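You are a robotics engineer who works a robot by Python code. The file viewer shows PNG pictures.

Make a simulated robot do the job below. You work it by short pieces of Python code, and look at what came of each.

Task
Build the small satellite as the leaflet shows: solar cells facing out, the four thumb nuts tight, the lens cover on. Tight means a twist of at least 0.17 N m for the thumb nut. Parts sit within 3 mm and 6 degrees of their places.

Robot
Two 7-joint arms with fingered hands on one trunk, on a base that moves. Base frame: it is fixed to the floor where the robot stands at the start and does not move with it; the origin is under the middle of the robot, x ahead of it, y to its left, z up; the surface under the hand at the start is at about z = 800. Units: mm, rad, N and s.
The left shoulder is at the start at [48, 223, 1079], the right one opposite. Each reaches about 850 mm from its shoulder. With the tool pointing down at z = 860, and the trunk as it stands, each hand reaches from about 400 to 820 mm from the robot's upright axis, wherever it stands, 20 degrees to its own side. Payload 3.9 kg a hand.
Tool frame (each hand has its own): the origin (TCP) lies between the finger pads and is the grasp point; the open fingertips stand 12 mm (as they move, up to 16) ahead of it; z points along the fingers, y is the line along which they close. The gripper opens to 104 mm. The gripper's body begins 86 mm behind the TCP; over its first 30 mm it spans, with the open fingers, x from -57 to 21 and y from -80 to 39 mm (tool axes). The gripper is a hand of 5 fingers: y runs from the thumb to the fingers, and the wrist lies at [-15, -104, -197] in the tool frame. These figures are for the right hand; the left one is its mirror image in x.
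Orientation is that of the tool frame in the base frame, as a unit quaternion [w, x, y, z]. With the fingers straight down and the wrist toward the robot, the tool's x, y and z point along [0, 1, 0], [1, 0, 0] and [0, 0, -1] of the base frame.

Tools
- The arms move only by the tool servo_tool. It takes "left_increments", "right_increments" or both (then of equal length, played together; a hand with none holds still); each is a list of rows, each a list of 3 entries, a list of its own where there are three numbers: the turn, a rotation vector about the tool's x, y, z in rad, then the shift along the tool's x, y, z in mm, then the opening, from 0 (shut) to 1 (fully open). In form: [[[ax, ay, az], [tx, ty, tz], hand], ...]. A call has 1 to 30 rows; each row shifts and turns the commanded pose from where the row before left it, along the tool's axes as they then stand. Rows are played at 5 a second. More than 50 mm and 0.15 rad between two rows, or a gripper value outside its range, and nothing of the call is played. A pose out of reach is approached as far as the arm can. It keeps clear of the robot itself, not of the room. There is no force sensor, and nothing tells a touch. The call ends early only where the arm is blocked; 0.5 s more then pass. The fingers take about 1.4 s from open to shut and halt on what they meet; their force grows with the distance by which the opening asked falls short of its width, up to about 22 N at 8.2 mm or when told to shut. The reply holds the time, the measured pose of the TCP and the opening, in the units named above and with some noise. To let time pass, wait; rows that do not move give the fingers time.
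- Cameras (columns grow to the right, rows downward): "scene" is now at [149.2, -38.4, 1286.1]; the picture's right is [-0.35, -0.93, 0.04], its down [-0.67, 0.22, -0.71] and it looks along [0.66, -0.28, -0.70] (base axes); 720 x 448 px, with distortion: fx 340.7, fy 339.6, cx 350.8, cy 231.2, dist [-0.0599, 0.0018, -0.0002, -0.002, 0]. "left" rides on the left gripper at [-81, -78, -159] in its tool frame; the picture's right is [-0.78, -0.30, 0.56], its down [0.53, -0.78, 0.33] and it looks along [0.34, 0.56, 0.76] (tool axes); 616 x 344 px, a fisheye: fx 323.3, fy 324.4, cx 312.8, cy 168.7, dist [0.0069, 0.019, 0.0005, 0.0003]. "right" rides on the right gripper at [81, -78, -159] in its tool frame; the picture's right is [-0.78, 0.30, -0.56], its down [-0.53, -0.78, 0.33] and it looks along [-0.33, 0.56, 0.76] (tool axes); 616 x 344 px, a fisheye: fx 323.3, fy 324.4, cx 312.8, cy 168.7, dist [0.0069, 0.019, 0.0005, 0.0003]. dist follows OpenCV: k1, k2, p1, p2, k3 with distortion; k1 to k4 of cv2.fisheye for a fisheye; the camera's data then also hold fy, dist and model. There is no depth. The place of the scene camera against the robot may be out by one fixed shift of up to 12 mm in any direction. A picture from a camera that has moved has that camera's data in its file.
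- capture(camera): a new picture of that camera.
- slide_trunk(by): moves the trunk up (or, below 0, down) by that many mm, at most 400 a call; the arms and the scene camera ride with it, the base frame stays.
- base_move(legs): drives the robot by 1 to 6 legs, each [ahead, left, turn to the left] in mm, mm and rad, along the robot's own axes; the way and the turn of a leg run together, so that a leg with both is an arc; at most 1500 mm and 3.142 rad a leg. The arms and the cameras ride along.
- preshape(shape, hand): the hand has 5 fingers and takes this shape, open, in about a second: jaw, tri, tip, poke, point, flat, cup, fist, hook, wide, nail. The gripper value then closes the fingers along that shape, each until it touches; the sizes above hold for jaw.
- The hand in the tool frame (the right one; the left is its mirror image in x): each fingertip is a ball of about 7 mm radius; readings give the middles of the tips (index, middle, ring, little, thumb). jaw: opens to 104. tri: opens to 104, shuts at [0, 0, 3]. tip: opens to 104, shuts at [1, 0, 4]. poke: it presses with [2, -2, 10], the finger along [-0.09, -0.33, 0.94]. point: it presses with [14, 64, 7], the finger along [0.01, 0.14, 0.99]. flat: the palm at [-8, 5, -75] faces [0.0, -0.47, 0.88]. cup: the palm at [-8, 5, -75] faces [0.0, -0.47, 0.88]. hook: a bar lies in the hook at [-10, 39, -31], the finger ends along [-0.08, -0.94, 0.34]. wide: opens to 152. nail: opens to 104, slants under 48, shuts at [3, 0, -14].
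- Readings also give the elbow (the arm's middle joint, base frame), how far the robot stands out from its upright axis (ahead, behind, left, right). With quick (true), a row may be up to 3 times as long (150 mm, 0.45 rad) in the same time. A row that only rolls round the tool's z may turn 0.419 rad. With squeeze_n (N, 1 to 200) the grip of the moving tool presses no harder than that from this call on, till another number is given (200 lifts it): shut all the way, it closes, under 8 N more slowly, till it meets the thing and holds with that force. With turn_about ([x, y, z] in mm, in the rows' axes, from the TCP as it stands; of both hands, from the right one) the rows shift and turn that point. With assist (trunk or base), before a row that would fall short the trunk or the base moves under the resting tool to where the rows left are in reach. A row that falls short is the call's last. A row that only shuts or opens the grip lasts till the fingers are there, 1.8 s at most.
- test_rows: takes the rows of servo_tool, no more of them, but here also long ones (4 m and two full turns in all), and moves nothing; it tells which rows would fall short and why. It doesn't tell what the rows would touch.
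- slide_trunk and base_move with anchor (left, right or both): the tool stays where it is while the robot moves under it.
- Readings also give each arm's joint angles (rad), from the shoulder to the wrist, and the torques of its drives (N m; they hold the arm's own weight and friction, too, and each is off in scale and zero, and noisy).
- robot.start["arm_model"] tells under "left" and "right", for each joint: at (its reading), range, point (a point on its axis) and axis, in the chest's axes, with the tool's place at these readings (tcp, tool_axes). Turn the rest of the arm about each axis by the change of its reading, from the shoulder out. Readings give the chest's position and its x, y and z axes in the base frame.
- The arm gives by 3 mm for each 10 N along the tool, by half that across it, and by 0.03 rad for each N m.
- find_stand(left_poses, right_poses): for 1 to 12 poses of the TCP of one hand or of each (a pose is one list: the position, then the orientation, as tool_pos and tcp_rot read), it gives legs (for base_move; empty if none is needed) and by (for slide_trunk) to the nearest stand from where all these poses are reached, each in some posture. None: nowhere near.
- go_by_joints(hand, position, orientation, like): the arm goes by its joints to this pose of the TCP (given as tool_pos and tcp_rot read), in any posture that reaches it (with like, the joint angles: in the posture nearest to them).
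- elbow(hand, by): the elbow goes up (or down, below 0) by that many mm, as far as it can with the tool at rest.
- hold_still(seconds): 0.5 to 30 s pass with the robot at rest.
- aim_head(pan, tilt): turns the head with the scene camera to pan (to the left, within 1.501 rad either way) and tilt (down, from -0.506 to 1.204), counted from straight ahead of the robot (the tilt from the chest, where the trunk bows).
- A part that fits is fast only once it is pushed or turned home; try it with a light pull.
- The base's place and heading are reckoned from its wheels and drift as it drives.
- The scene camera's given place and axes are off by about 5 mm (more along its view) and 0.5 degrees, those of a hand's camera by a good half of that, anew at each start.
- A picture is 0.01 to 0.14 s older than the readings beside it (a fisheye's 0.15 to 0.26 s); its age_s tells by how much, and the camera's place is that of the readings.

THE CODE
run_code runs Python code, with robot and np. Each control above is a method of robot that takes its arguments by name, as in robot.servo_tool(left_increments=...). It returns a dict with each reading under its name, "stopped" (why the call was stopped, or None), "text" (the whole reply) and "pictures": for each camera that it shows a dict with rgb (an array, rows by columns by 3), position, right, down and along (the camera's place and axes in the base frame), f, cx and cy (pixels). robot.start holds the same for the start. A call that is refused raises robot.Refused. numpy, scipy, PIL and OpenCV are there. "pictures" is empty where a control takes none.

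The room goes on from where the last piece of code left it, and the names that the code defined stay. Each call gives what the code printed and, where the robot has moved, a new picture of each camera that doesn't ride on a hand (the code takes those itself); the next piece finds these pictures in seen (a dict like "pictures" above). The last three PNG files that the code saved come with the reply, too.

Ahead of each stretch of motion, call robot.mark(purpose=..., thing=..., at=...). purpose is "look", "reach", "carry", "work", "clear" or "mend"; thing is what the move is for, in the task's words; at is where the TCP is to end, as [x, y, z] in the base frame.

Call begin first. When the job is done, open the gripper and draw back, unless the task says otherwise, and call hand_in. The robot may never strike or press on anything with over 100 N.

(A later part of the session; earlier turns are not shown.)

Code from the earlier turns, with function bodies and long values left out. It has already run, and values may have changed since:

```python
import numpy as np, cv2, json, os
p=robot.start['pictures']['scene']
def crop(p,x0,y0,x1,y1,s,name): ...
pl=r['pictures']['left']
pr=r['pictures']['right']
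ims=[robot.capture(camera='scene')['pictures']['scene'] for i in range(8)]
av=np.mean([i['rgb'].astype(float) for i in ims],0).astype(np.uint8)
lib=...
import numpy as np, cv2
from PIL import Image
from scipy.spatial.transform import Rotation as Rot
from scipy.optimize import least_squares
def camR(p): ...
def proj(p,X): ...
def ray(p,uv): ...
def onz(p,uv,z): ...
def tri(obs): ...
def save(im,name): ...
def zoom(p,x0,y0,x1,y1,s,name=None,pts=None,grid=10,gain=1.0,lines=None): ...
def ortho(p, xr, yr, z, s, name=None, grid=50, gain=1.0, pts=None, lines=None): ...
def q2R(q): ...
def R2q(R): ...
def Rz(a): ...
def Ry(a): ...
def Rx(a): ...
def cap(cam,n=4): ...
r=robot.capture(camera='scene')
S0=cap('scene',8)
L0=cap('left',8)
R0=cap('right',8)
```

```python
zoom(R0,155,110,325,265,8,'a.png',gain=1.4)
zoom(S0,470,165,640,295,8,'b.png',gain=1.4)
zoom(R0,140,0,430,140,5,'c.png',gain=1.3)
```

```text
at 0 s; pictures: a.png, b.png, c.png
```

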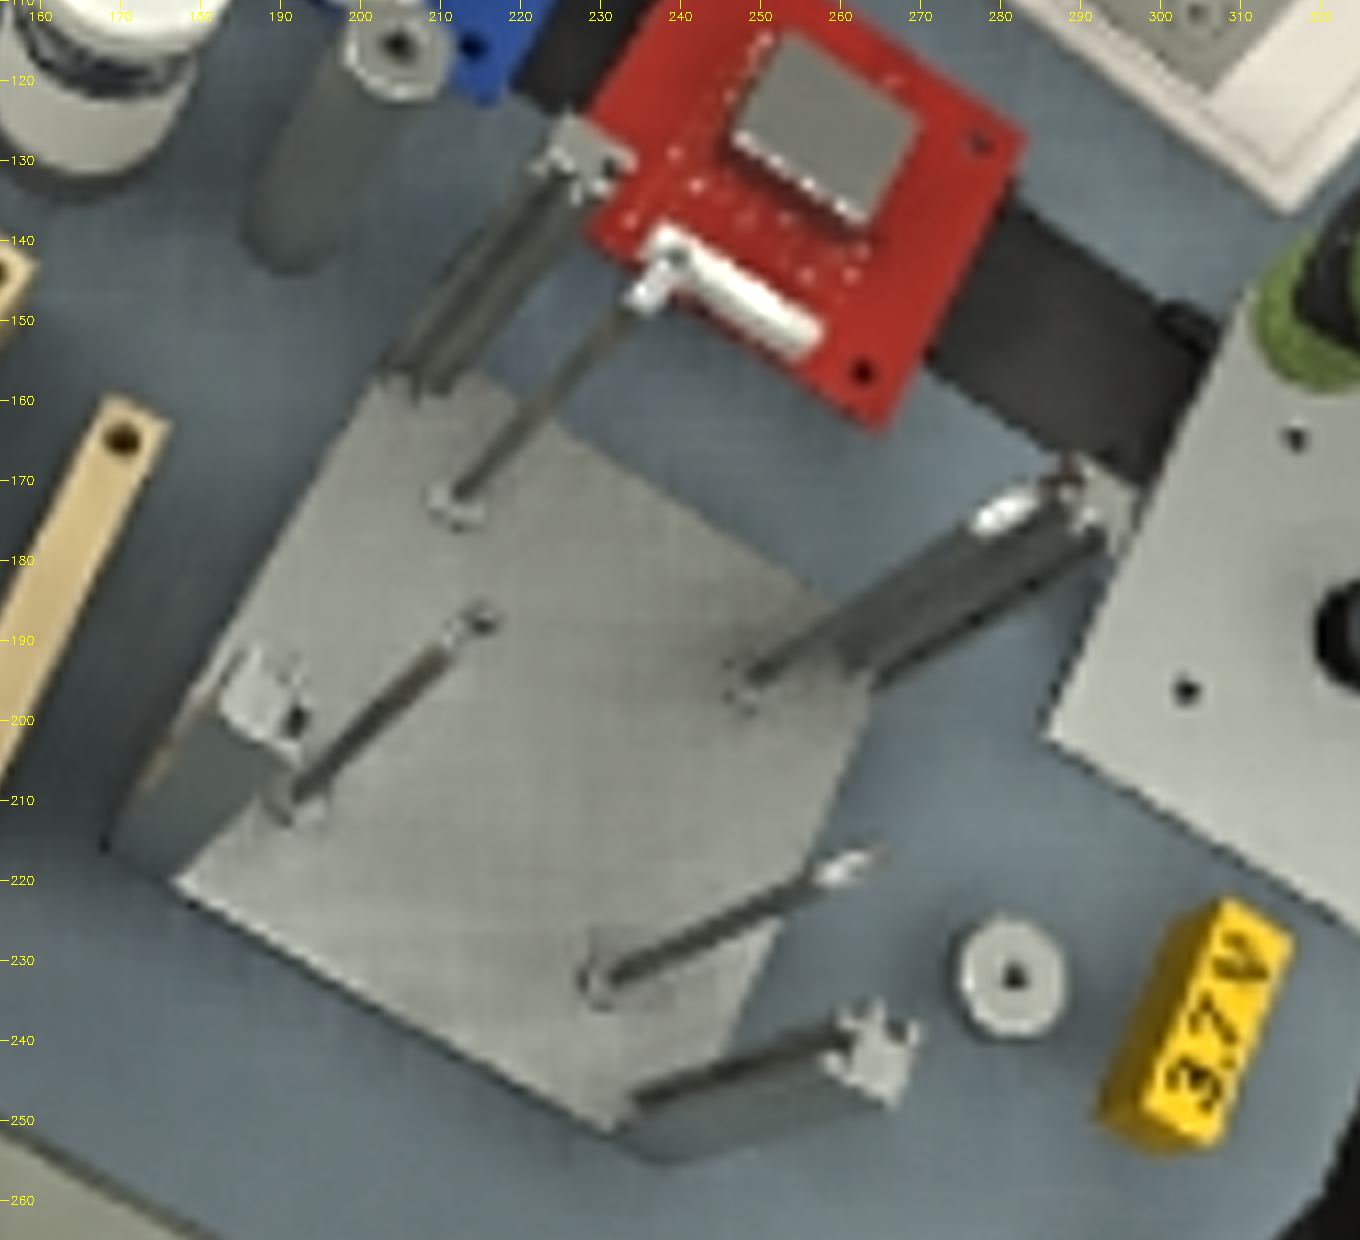

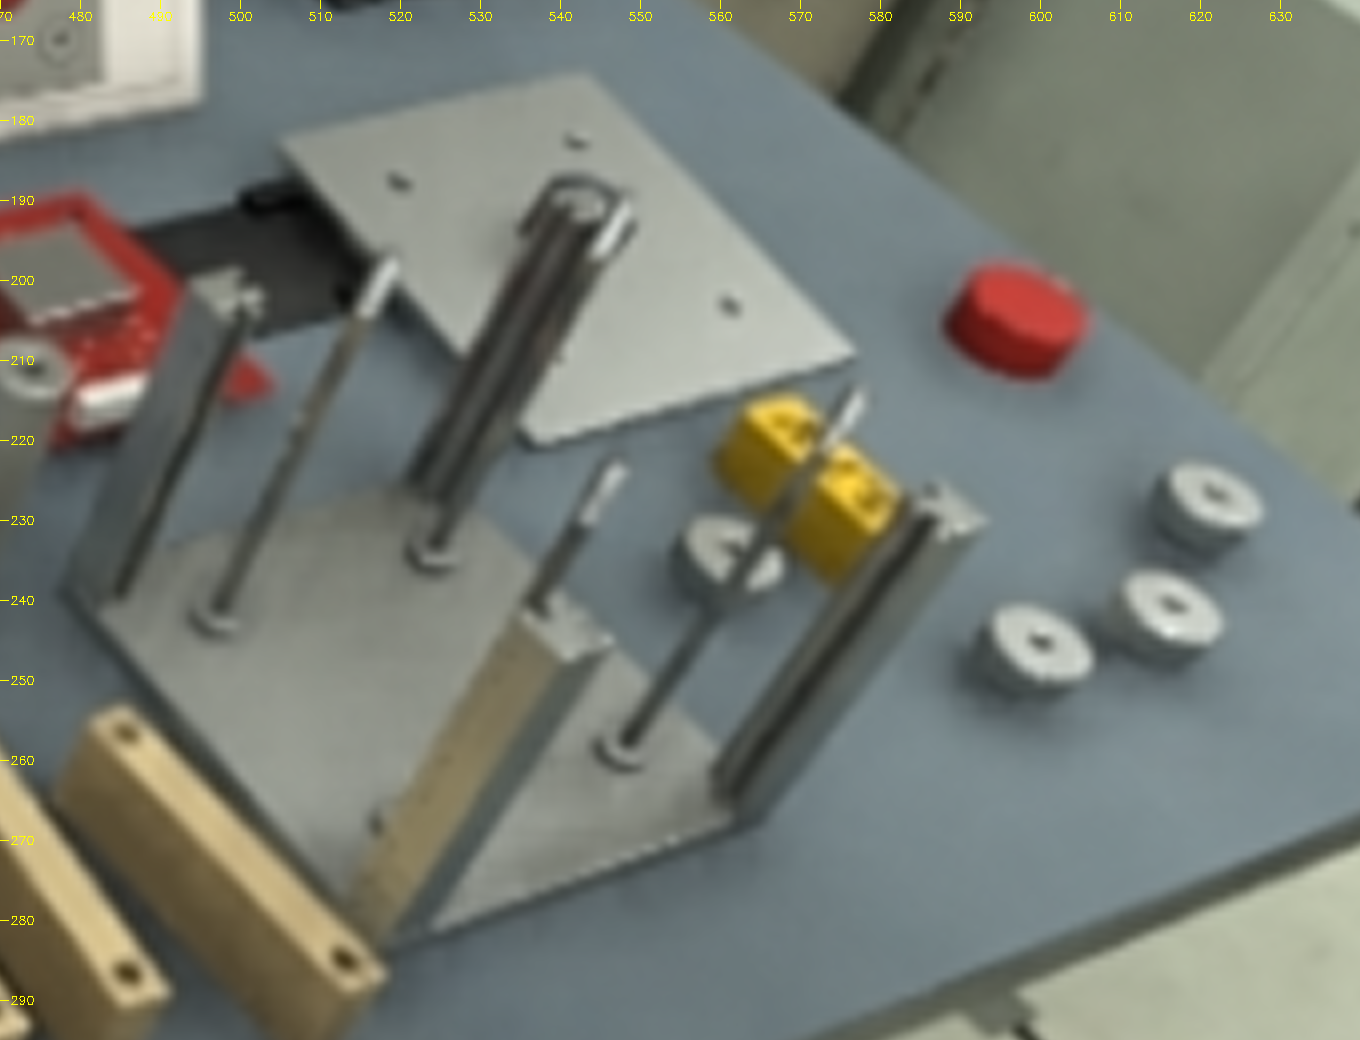

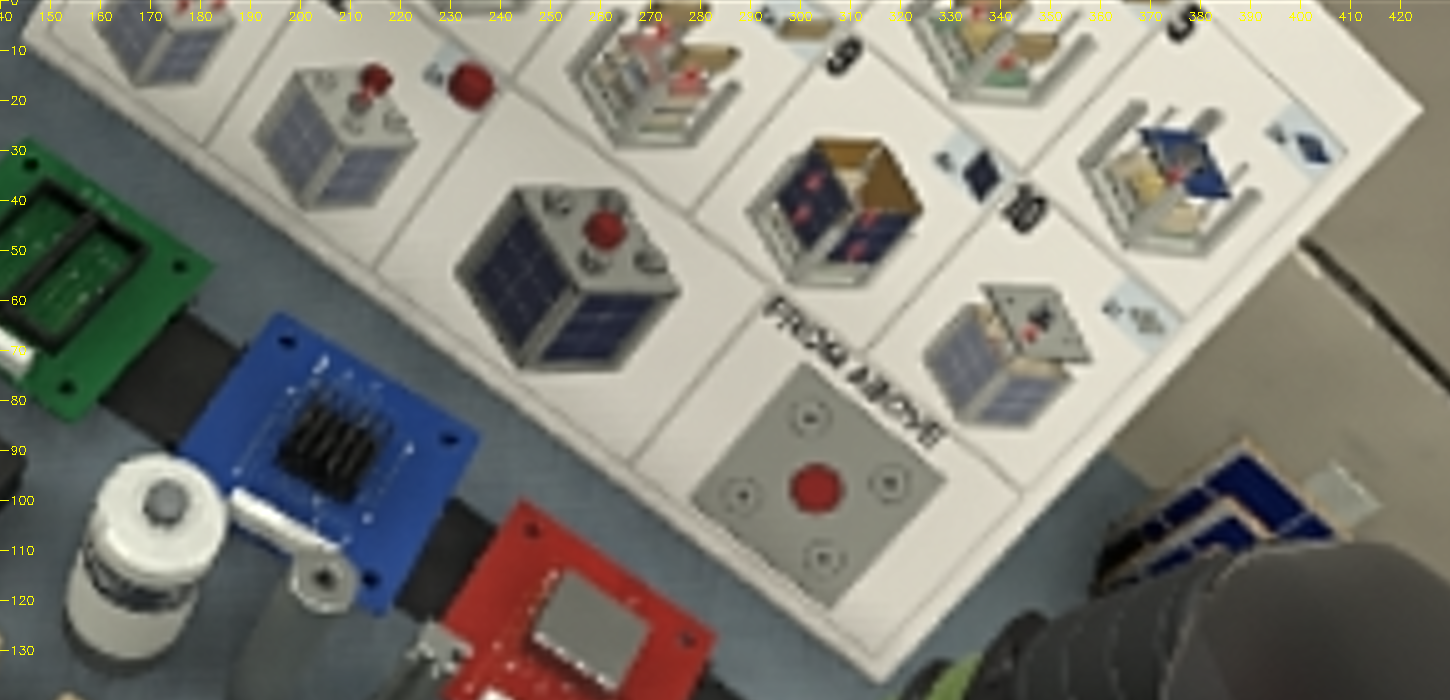

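```python
lib2 = r'''
def gray(p): return p['rgb'].astype(np.float32).mean(2)
def blob(p,uv,r=3,sign=-1,ch=None,it=3):
    g=gray(p) if ch is None else p['rgb'][...,ch].astype(np.float32)
    u,v=uv
    if not(r+3<u<g.shape[1]-r-4 and r+3<v<g.shape[0]-r-4): return None
    # snap to the extreme pixel near by
    gs=cv2.GaussianBlur(g,(0,0),r*0.35)-cv2.GaussianBlur(g,(0,0),r*1.0)
    k=int(max(2,r*0.8)); iu,iv=int(round(u)),int(round(v))
    w=sign*gs[iv-k:iv+k+1,iu-k:iu+k+1]; j,i=np.unravel_index(w.argmax(),w.shape); u=iu-k+i; v=iv-k+j
    for _ in range(it):
        a=np.arange(-r,r+0.01,0.25); X,Y=np.meshgrid(a,a); m=np.hypot(X,Y)<=r
        val=sign*cv2.remap(g,(X+u).astype(np.float32),(Y+v).astype(np.float32),cv2.INTER_CUBIC)
        ring=(np.hypot(X,Y)>r*0.8)&m
        bg=np.median(val[ring]); pk=val[np.hypot(X,Y)<r*0.5].max()
        w=np.clip(val-(bg+0.4*(pk-bg)),0,None)*m
        if w.sum()<=0: return None
        u+=(w*X).sum()/w.sum(); v+=(w*Y).sum()/w.sum()
    return np.array([u,v])
'''
open('lib.py','a').write(lib2); exec(lib2)
PICS={'S0':S0,'L0':L0,'R0':R0}
for k,c in [('S0','scene'),('L0','left'),('R0','right')]: PICS[k]['cam']=c; PICS[k]['st']=0
# approximate places as read from the z=800 maps
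oR={'sp1a':(432,-232),'sp1b':(360,-228),'sp2a':(440.5,-288),'sp2b':(369,-297),'sp3a':(454.5,-335),'sp3b':(383,-335),'sp4a':(452.5,-374),'sp4b':(380,-370),'sp5a':(439,-412.5),'sp5b':(367,-419),
'gFL':(618,-236),'gFR':(618,-305),'gNL':(549.5,-236),'gNR':(549.5,-305),'bFL':(618,-354),'bFR':(623.5,-422),'bNR':(555,-428),'rFL':(611.5,-465),'rFR':(611.5,-535),'rNR':(542.5,-535),
'tFL':(594,-635),'tFR':(594.5,-705),'tNL':(520,-631.5),'tNR':(520,-700),'n1':(441,-618),'n2':(389,-674),'tube2':(545.5,-414.5)}
oS={'sp1a':(447,-271),'sp1b':(372,-266),'sp2a':(456,-330),'sp2b':(382,-338),'sp3a':(471,-379),'sp3b':(396,-379),'sp4a':(468.5,-419),'sp4b':(393,-415),'sp5a':(454,-460),'sp5b':(379,-467),
'gFL':(638,-260),'gNL':(567,-259),'gNR':(567,-331),'bFL':(638.5,-383),'bNL':(567,-388),'rFL':(632,-501),'tFL':(616,-687),'n2':(398,-723),'sp6a':(556,237),'sp6b':(561,164),'tube1':(513,-128),'tube2':(577,-520)}
oL={'sp1a':(422,-249),'sp1b':(349.5,-244),'sp2a':(430,-305),'gFL':(617,-242),'gFR':(617,-311),'gNL':(547.5,-241.5),'gNR':(547.5,-311),'bFL':(617,-360),'bFR':(621.5,-429),'bNL':(547.5,-365),'rFL':(608,-472.5),'tube1':(450,-97)}
OBS={}
for nm,o in [('R0',oR),('S0',oS),('L0',oL)]:
    for k,xy in o.items():
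        b=blob(PICS[nm],proj(PICS[nm],[xy[0],xy[1],800]),2.5)
        if b is not None: OBS[(nm,k)]=b
for k,uv in {'tFR':(542,182.8),'tNR':(561,203)}.items(): OBS[('S0',k)]=blob(S0,uv,2.5)
for nm,o in [('R0',{'fan1':(495.5,-285)}),('S0',{'fan1':(512,-319),'fan2':(557,-4)}),('L0',{'fan1':(489,-296.5),'fan2':(536,7)})]:
    for k,xy in o.items(): OBS[(nm,k)]=blob(PICS[nm],proj(PICS[nm],[xy[0],xy[1],800]),7,sign=1)
for nm,o in [('R0',{'ring3':(365,-164)}),('S0',{'ring3':(373,-179),'ring2':(373,-121)}),('L0',{'ring3':(364.5,-165),'ring2':(364.5,-108)})]:
    for k,xy in o.items(): OBS[(nm,k)]=blob(PICS[nm],proj(PICS[nm],[xy[0],xy[1],800]),8,ch=0)
def showobs(nm,box,s,name,gain=1.3):
    zoom(PICS[nm],*box,s,name,pts=[v for (a,k),v in OBS.items() if a==nm and v is not None],gain=gain,grid=20)
showobs('S0',(80,160,640,380),3,'a.png'); showobs('R0',(0,0,360,300),4,'b.png'); showobs('L0',(350,30,616,344),4,'c.png')
```

```text
at 0 s; pictures: a.png, b.png, c.png
```

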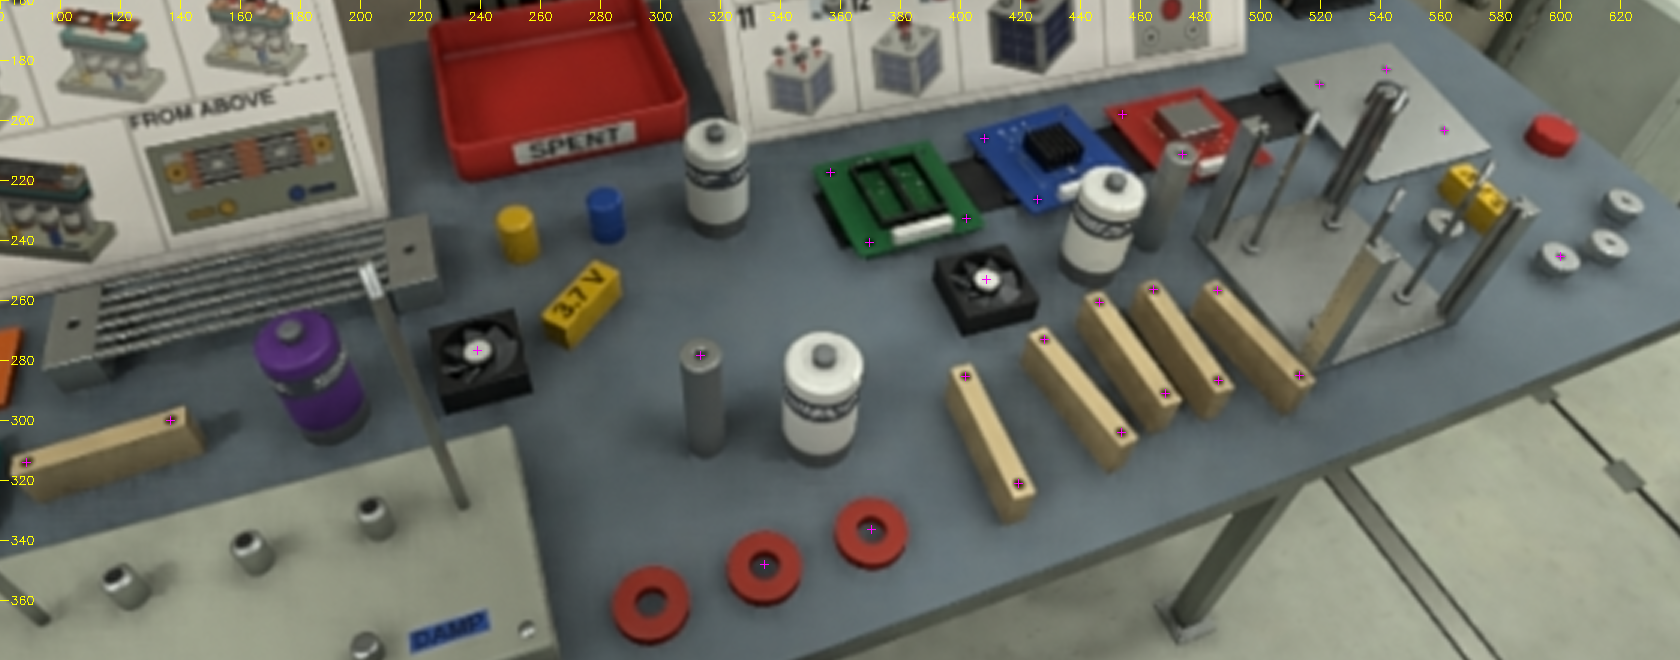

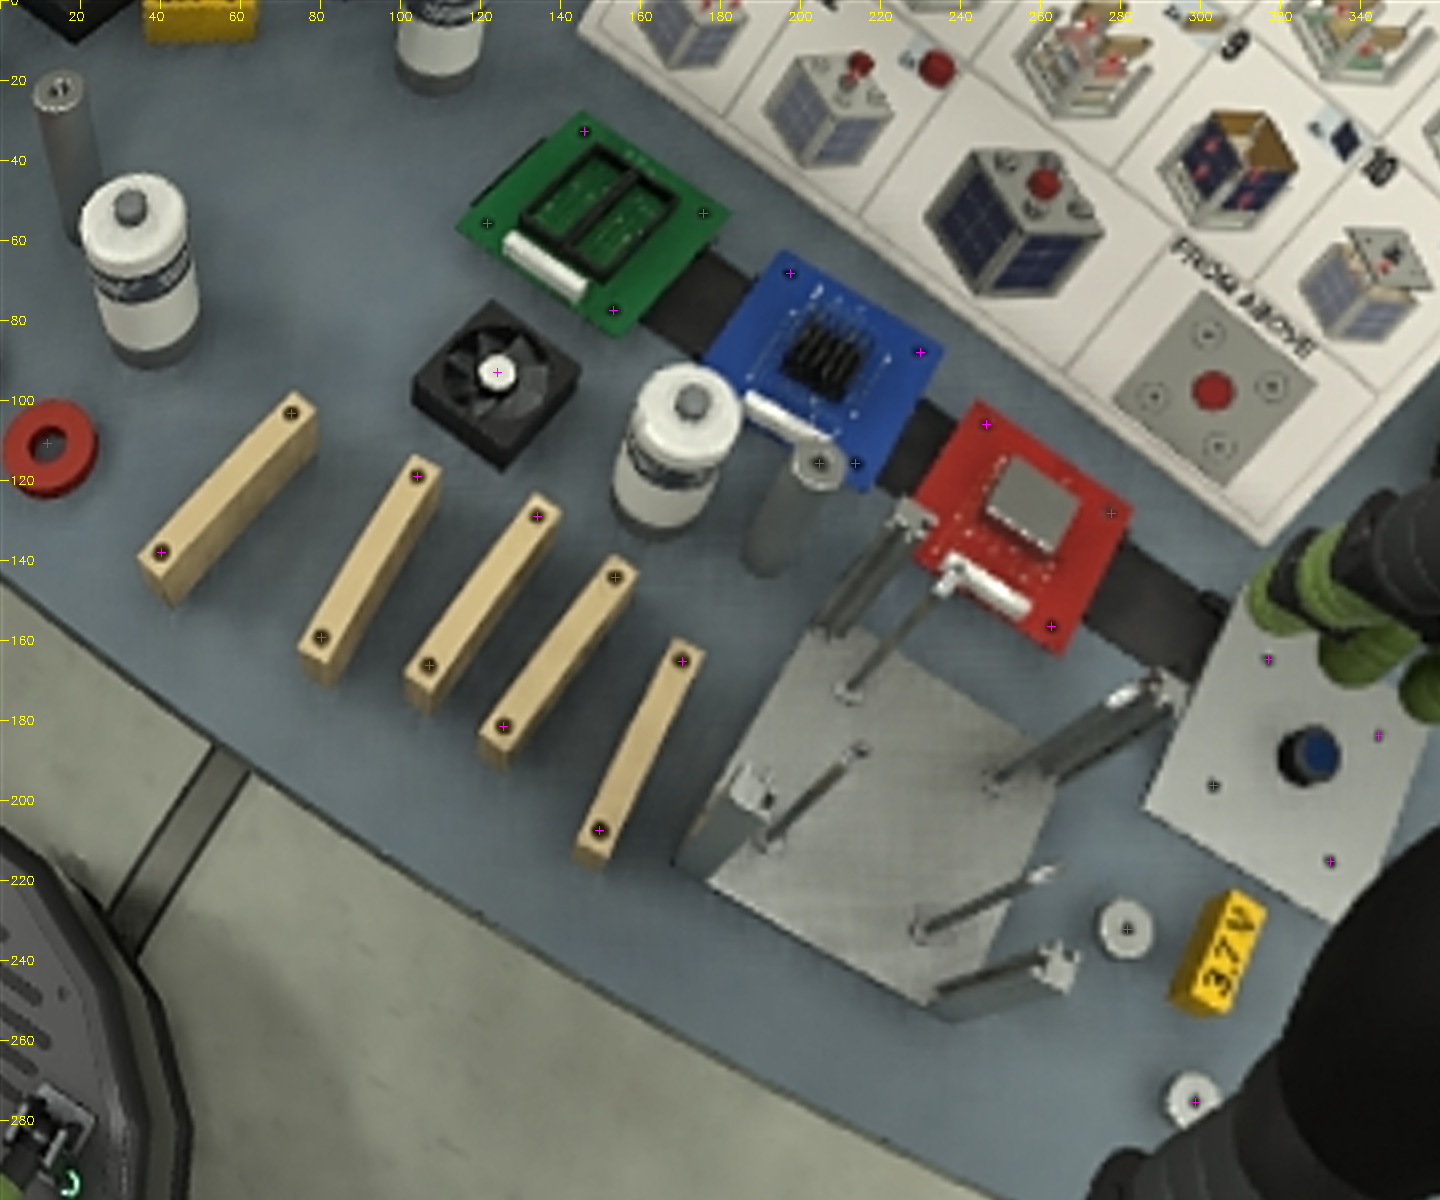

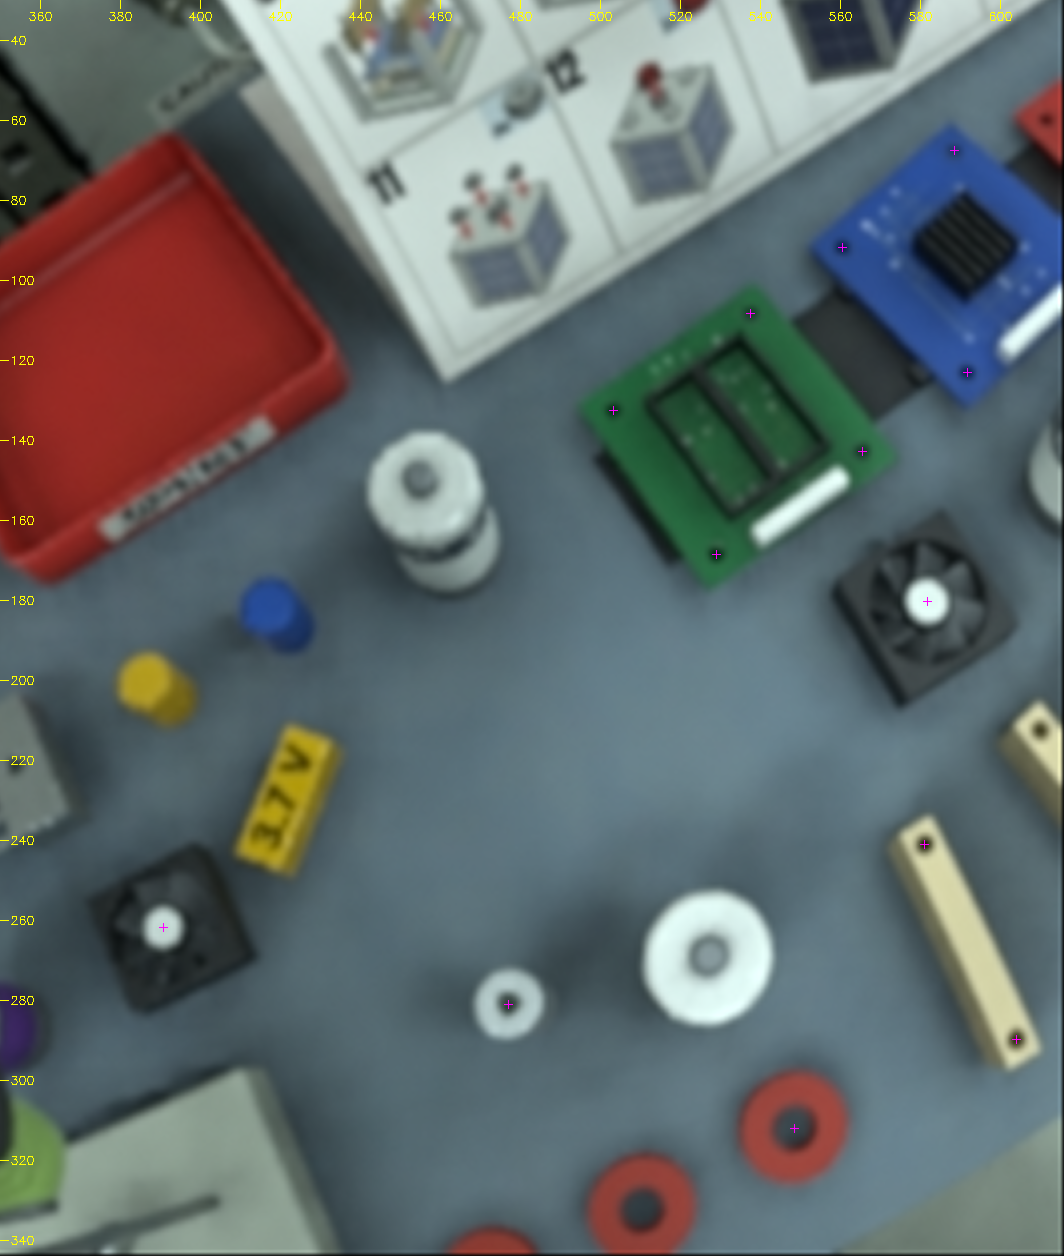

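```python
lib3 = r'''
CORR={c:np.zeros(6) for c in ['scene','left','right']}
SSH=np.zeros(3)
STN={0:np.zeros(3)}
PN={}
PTS={}
def stT(s):
    return Rz(np.degrees(s[2])), np.array([s[0],s[1],0.])
PIV=np.array([430.,-508,0])
def o2w(X,st):
    R,t=stT(STN[st]); return (np.asarray(X)-PIV)@R.T+PIV+t
def w2o(X,st):
    R,t=stT(STN[st]); return (np.asarray(X)-PIV-t)@R+PIV
def corr(p,C=None,ssh=None,stn=None,pn=None):
    C=CORR[p['cam']] if C is None else C
    ssh=SSH if ssh is None else ssh
    stn=STN[p['st']] if stn is None else stn
    if pn is None: pn=PN.get(p.get('name'),np.zeros(6))
    R=camR(p); pos=np.asarray(p['position'],float)+R@C[3:]+pn[3:]
    if p['cam']=='scene': pos=pos+ssh
    R=Rot.from_rotvec(pn[:3]).as_matrix()@R@Rot.from_rotvec(C[:3]).as_matrix()
    Rs,t=stT(stn); pos=Rs@(pos-PIV)+PIV+t; R=Rs@R
    q=dict(p); q['position']=pos; q['right'],q['down'],q['along']=R[:,0],R[:,1],R[:,2]
    return q
def P(n): return corr(PICS[n])
def BA(extra=None,sig=0.35,verbose=True,pnsig=(0.0012,0.4),zguess=820):
    global SSH
    obs=[(a,k,v) for (a,k),v in OBS.items() if v is not None]
    names=sorted(set(a for a,k,v in obs)); keys=sorted(set(k for a,k,v in obs))
    sts=sorted(set(PICS[n]['st'] for n in names)-{0})
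    for k in keys:
        if k not in PTS:
            o=[(P(a),v) for a,kk,v in obs if kk==k]
            PTS[k]=tri(o)[0] if len(o)>1 else onz(o[0][0],o[0][1],zguess)
    cams=['scene','left','right']
    x0=np.concatenate([CORR[c] for c in cams]+[SSH]+[STN[s] for s in sts]+[PN.get(n,np.zeros(6)) for n in names]+[PTS[k] for k in keys])
    ki={k:i for i,k in enumerate(keys)}
    by={n:(np.array([ki[k] for a,k,v in obs if a==n]),np.array([v for a,k,v in obs if a==n]),np.array([OW.get((a,k),OW.get(k,1.)) for a,k,v in obs if a==n])) for n in names}
    z0=np.array([PTS[k][2] for k in keys])
    def unpack(x):
        C={c:x[6*i:6*i+6] for i,c in enumerate(cams)}; ssh=x[18:21]; o=21
        S={0:np.zeros(3)}
        for s in sts: S[s]=x[o:o+3]; o+=3
        N={}
        for n in names: N[n]=x[o:o+6]; o+=6
        return C,ssh,S,N,x[o:].reshape(-1,3)
    def f(x):
        C,ssh,S,N,X=unpack(x); r=[]
        for n in names:
            p=PICS[n]; q=corr(p,C[p['cam']],ssh,S[p['st']],N[n]); i,v,w=by[n]
            e=((proj(q,X[i])-v)/sig*w[:,None]).ravel()
            r.append(np.sign(e)*np.sqrt(2*4*(np.sqrt(1+e*e/4)-1)))
            r.append(N[n][:3]/pnsig[0]); r.append(N[n][3:]/pnsig[1])
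        r.append(C['scene'][:3]/0.007); r.append(C['scene'][3:]/[4,4,7]); r.append(ssh/6)
        for c in ['left','right']: r.append(C[c][:3]/0.004); r.append(C[c][3:]/[2,2,4])
        for s in sts: r.append(S[s]/[20,20,0.03])
        r.append((X[:,2]-z0)/200)
        if extra: r.append(np.array(extra({k:X[i] for k,i in ki.items()},C)))
        return np.concatenate(r)
    sc=np.ones(len(x0)); 
    sol=least_squares(f,x0,x_scale='jac',max_nfev=30)
    C,ssh,S,N,X=unpack(sol.x)
    CORR.update({c:C[c].copy() for c in cams}); SSH=ssh.copy(); STN.update({s:S[s].copy() for s in S}); PN.update({n:N[n].copy() for n in N})
    for k,i in ki.items(): PTS[k]=X[i].copy()
    if verbose:
        print('cost',sol.cost,'nobs',len(obs))
        for c in cams: print(c,'rot mrad',CORR[c][:3]*1000,'t',CORR[c][3:])
        print('ssh',SSH,{s:STN[s]*[1,1,1000] for s in STN})
        for n in names:
            i,v,w=by[n]; e=proj(P(n),X[i])-v
            print(n,'rms %.2f'%np.sqrt((e**2).mean()),'pn',PN[n]*[1e3,1e3,1e3,1,1,1],[(keys[j],np.round(ee,1).tolist()) for j,ee in zip(i,e) if np.hypot(*ee)>0.9])
    return sol
OW={}
'''
open('lib.py','a').write(lib3); exec(lib3)
for n in PICS: PICS[n]['name']=n
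print(np.std([i['position'] for i in ims],0),np.std([i['along'] for i in ims],0)*1000)
ps=[robot.capture(camera='right')['pictures']['right'] for i in range(6)]
print(np.std([i['position'] for i in ps],0),np.std([i['along'] for i in ps],0)*1000)
OW.update({'ring2':0.3,'ring3':0.3})
def extra(X,C):
    r=[]
    for grp,s in [([k for k in X if k.startswith('sp')],0.2),([k for k in X if k[0] in 'gbr' and k[1:] in('FL','FR','NL','NR')],0.3),([k for k in X if k[0]=='t' and k[1:] in('FL','FR','NL','NR')],0.2),(['tube1','tube2'],0.3),(['fan1','fan2'],0.3),([k for k in X if k in('n1','n2','n3','n4')],0.3)]:
        z=np.array([X[k][2] for k in grp]); r+=list((z-z.mean())/s)
    d=[np.linalg.norm(X['sp%da'%i]-X['sp%db'%i]) for i in range(1,7)]
    for b in 'gbrt':
        for a,c in [('FL','FR'),('FR','NR'),('NR','NL'),('NL','FL')]:
            if b+a in X and b+c in X: d.append(np.linalg.norm(X[b+a]-X[b+c]))
    d=np.array(d); r+=list((d-d.mean())/0.3); extra.d=d
    return r
sol=BA(extra)
print(extra.d)
for k,v in PTS.items(): print(k,v)
```

```text
[0. 0. 0.] [0. 0. 0.]
[0. 0. 0.] [0. 0. 0.]
cost 32.38086548298243 nobs 70
scene rot mrad [-9.49 -4.52  2.27] t [-1.6   1.84  6.27]
left rot mrad [-2.85  0.63 -1.58] t [ 0.46  0.21 -0.26]
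right rot mrad [-0.05 -0.99  4.05] t [ 0.67 -0.43 -2.69]
ssh [ 1.53  2.97 -6.34] {0: array([0., 0., 0.])}
L0 rms 0.08 pn [-0.05  0.18  0.23 -0.01 -0.01 -0.01] []
R0 rms 0.29 pn [ 0.27 -0.07 -0.25  0.01 -0.    0.04] [('tNL', [-0.0, -1.4]), ('tNR', [0.5, -1.1])]
S0 rms 0.27 pn [ 0.23  0.21  0.04  0.01  0.01 -0.03] [('tNR', [0.6, -1.5])]
[67.54 67.51 67.47 67.59 67.56 67.5  67.52 67.55 67.5  67.5  67.52 67.55 67.52 67.51 67.65 67.53 67.51 67.83 67.4  67.77]
bFL [ 610.41 -353.99  812.59]
bFR [ 615.23 -421.34  812.63]
bNL [ 543.07 -358.76  812.68]
bNR [ 547.84 -426.11  812.63]
fan1 [ 485.49 -289.71  821.23]
fan2 [528.95   0.25 821.14]
gFL [ 610.6  -239.    812.61]
gFR [ 610.68 -306.52  812.64]
gNL [ 543.1  -238.75  812.65]
gNR [ 543.13 -306.25  812.64]
n1 [ 432.87 -610.    818.57]
n2 [ 382.01 -663.42  818.57]
rFL [ 603.04 -463.96  812.62]
rFR [ 602.55 -531.6   812.64]
rNR [ 535.02 -530.93  812.65]
ring2 [ 360.15 -107.98  820.  ]
ring3 [ 363.88 -165.11  811.17]
sp1a [ 420.7  -241.85  830.14]
sp1b [ 353.29 -237.74  830.12]
sp2a [ 428.94 -294.7   830.12]
sp2b [ 361.91 -302.66  830.14]
sp3a [ 442.44 -339.15  830.1 ]
sp3b [ 374.96 -339.18  830.14]
sp4a [ 439.6  -375.25  830.12]
sp4b [ 372.09 -372.12  830.13]
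sp5a [ 426.84 -411.95  830.13]
sp5b [ 359.54 -417.91  830.14]
sp6a [521.38 220.1  830.12]
sp6b [525.63 152.74 830.14]
tFL [ 579.44 -626.03  818.5 ]
tFR [ 579.03 -693.54  818.49]
tNL [ 511.79 -622.09  818.36]
tNR [ 511.33 -689.49  818.22]
tube1 [ 443.65 -103.73  880.24]
tube2 [ 494.04 -415.74  880.3 ]
at 0 s; pictures: none, as the robot has not moved
```

```python
a,b=P('R0'),P('S0')
for k,(u,v) in {'baseFL':((211.8,172.5),(497,242)),'baseFR':((248,195.5),(524,233.5)),'baseNR':((230.3,232.7),(547.8,258.5)),
 'tipFL':((239.5,142),(519,197.5)),'tipNL':((215,188),(547.5,223)),'tipNR':((264,217),(577,214.5)),'tipFR':((284.5,171),(548,190)),
 'railNL_out':((182.5,198.5),(540.5,248)),'railNR_out':((266.3,248.3),(593,230)),'railFL_out':((225.5,124.5),(493.5,200.5)),
 'plateNL':((168,216),(518.5,284)),'plateNR':((238.5,255.7),(563.5,268.5)),
 'batTopFL':((308,222),(564.5,215.3)),'batTopFR':((316.8,227),(569.5,214.2)),
 'topNL':((286,202),(537,220.5)),'leafBR':((315.5,136.5),(495,177.5)),'leafTR':((424.5,21.5),(492.5,43.7)),'panelTR':((389,87.5),(519,107.5))}.items():
    print(k,*tri([(a,u),(b,v)]))
zoom(S0,480,95,570,175,12,'a.png',gain=1.6)
zoom(S0,300,40,500,130,8,'b.png',gain=1.3)
zoom(S0,300,95,500,165,8,'c.png',gain=1.3)
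```

```text
baseFL [ 460.36 -470.08  813.72] [[0.08, -0.23], [0.11, 0.16]]
baseFR [ 459.46 -536.1   816.01] [[0.2, -0.58], [0.29, 0.39]]
baseNR [ 392.4  -535.84  815.36] [[0.05, -0.17], [0.1, 0.11]]
tipFL [ 461.96 -470.83  924.01] [[-0.2, 0.47], [-0.18, -0.32]]
tipNL [ 393.81 -471.42  924.65] [[0.13, -0.37], [0.17, 0.22]]
tipNR [ 394.68 -538.68  923.64] [[0.02, -0.07], [0.04, 0.04]]
tipFR [ 463.65 -539.72  923.01] [[-0.19, 0.47], [-0.2, -0.32]]
railNL_out [ 369.88 -446.84  901.19] [[-0.2, 0.61], [-0.32, -0.38]]
railNR_out [ 368.94 -563.52  903.81] [[0.08, -0.31], [0.18, 0.18]]
railFL_out [ 487.35 -445.59  902.23] [[0.09, -0.22], [0.08, 0.15]]
plateNL [ 367.22 -445.46  811.  ] [[-0.13, 0.43], [-0.25, -0.29]]
plateNR [ 371.74 -566.51  797.91] [[-0.04, 0.15], [-0.1, -0.1]]
batTopFL [ 464.68 -640.32  832.65] [[-0.1, 0.3], [-0.16, -0.2]]
batTopFR [ 467.66 -661.36  827.36] [[-0.11, 0.35], [-0.19, -0.23]]
topNL [ 489.31 -602.3   806.26] [[0.0, -0.01], [0.0, 0.01]]
leafBR [ 640.75 -606.22  810.42] [[0.02, -0.05], [0.02, 0.04]]
leafTR [ 789.53 -614.11 1065.87] [[-0.1, 0.11], [0.0, -0.13]]
panelTR [ 673.32 -628.37  975.69] [[-2.0, 2.71], [-0.39, -2.68]]
at 0 s; pictures: a.png, b.png, c.png
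```

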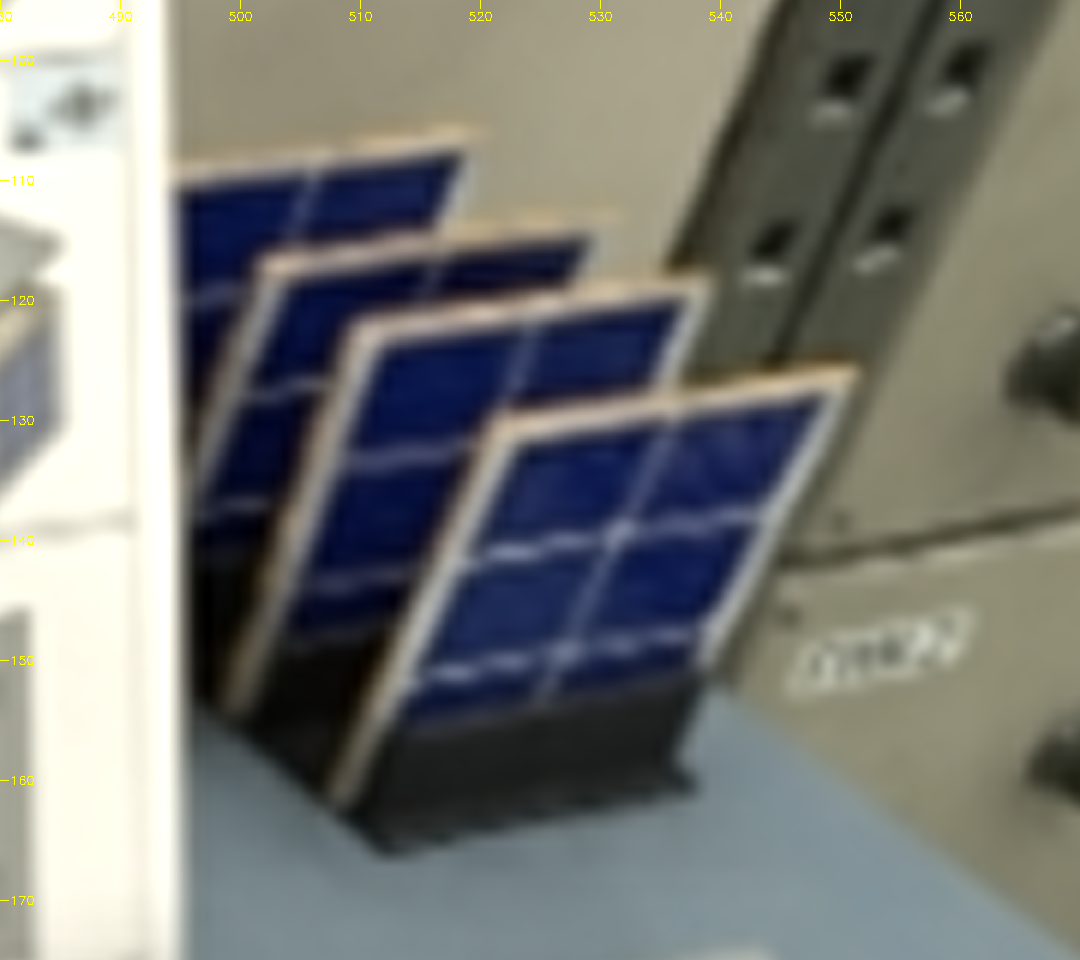

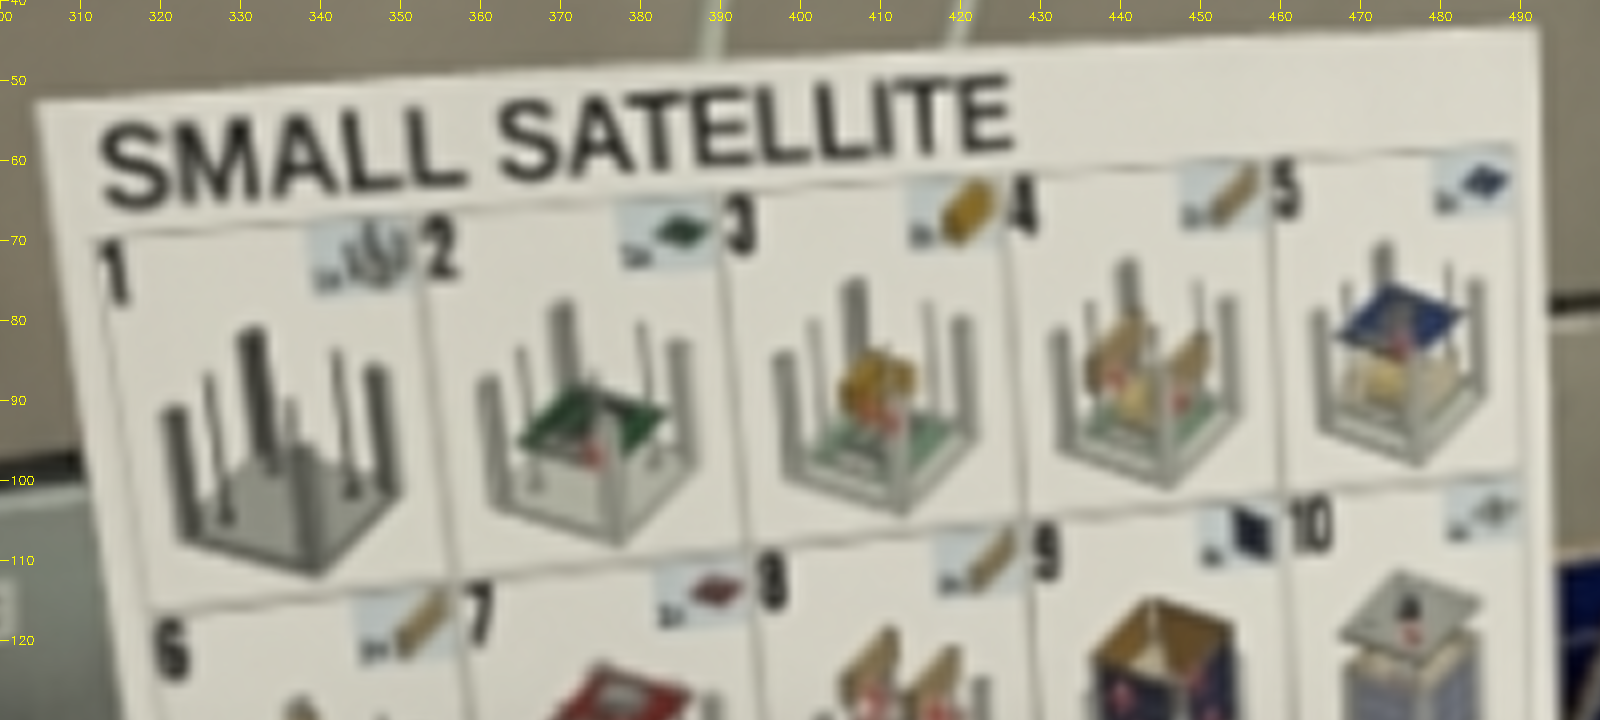

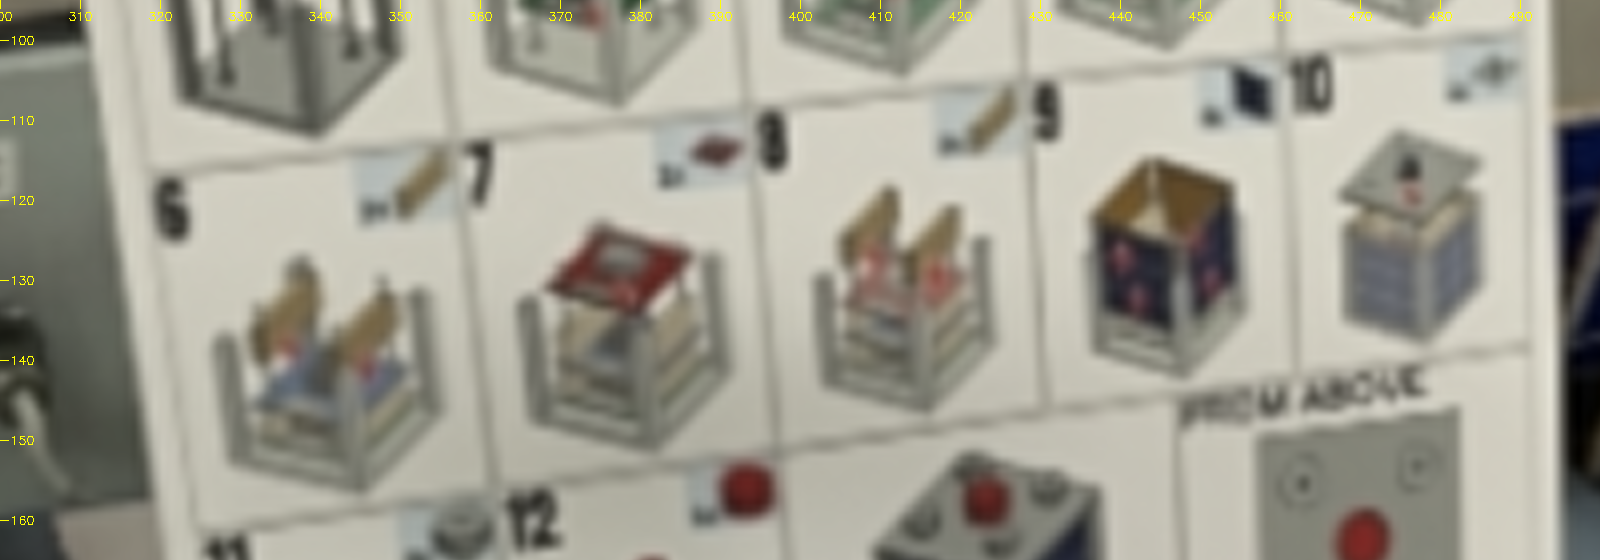

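```python
print('leg foot',onz(P('S0'),(475,367),0),'thing',onz(P('S0'),(712,408),0),onz(P('S0'),(681,262),0))
for z in (150,250,350): print(z,onz(P('R0'),[(48,290),(30,235),(0,208),(40,340)],z).round())
robot.mark(purpose='look',thing='floor to the right of the robot',at=[328,-508,1100])
r=robot.aim_head(pan=-1.15,tilt=0.95)
print(r['text'])
S1=cap('scene'); S1.update(cam='scene',st=0,name='S1'); PICS['S1']=S1
ortho(P('S1'),(-600,900),(-1500,100),0,0.7,'a.png',grid=100)
```

```text
leg foot [ 471.65 -726.08    0.  ] thing [  -34.79 -1528.8      0.  ] [  532.32 -2160.86     0.  ]
150 [[ 126. -240.  150.]
 [ 239. -103.  150.]
 [ 251.   33.  150.]
 [ -24. -285.  150.]]
250 [[ 137. -257.  250.]
 [ 240. -133.  250.]
 [ 251.   -9.  250.]
 [   0. -298.  250.]]
350 [[ 148. -274.  350.]
 [ 241. -162.  350.]
 [ 250.  -50.  350.]
 [  25. -311.  350.]]
t: 1.5
left_tool_pos: [499.5, -52.9, 1113.3]
left_tcp_rot: [-0.001, 0.707, 0.707, 0.0]
left_grip_width: 103.4
left_shape: jaw
left_fingertips: [[-6.0, 57.8, 3.3], [10.8, 59.3, 4.2], [28.4, 59.7, -0.4], [43.7, 57.6, -18.8], [0.4, -58.4, 2.1]]
left_joint angles: [1.951, 0.082, -1.134, 1.494, 1.121, -1.908, 1.246]
left_joint torques: [14.0, 1.65, 7.88, 0.33, -0.96, 0.43, -0.05]
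left_elbow: [364.4, 228.6, 1168.7]
right_tool_pos: [327.6, -507.8, 1099.2]
right_tcp_rot: [-0.002, 0.707, 0.707, 0.0]
right_grip_width: 103.6
right_shape: jaw
right_fingertips: [[6.2, 58.1, 3.5], [-11.2, 59.1, 3.5], [-27.7, 58.9, 0.0], [-42.6, 57.5, -18.9], [-0.1, -58.4, 2.3]]
right_joint angles: [0.291, 1.381, 0.855, 1.871, 1.51, -1.965, 0.168]
right_joint torques: [4.88, 13.75, 4.6, 0.41, -0.08, 0.77, 0.13]
right_elbow: [70.7, -546.1, 1031.0]
trunk travel left (down, up): [-200.0, 191.0]
robot x, y, heading: [2.9, -2.9, -0.0]
stands out: [577.0, 415.0, 298.0, 610.0]
chest position: [9.6, -2.7, 1087.5]
chest axes: [[0.9912, 0.0003, -0.1322], [0.0, 1.0, 0.0025], [0.1322, -0.0025, 0.9912]]
head pan, tilt: [-1.15, 0.949]
at 2 s; pictures: scene, a.png
```

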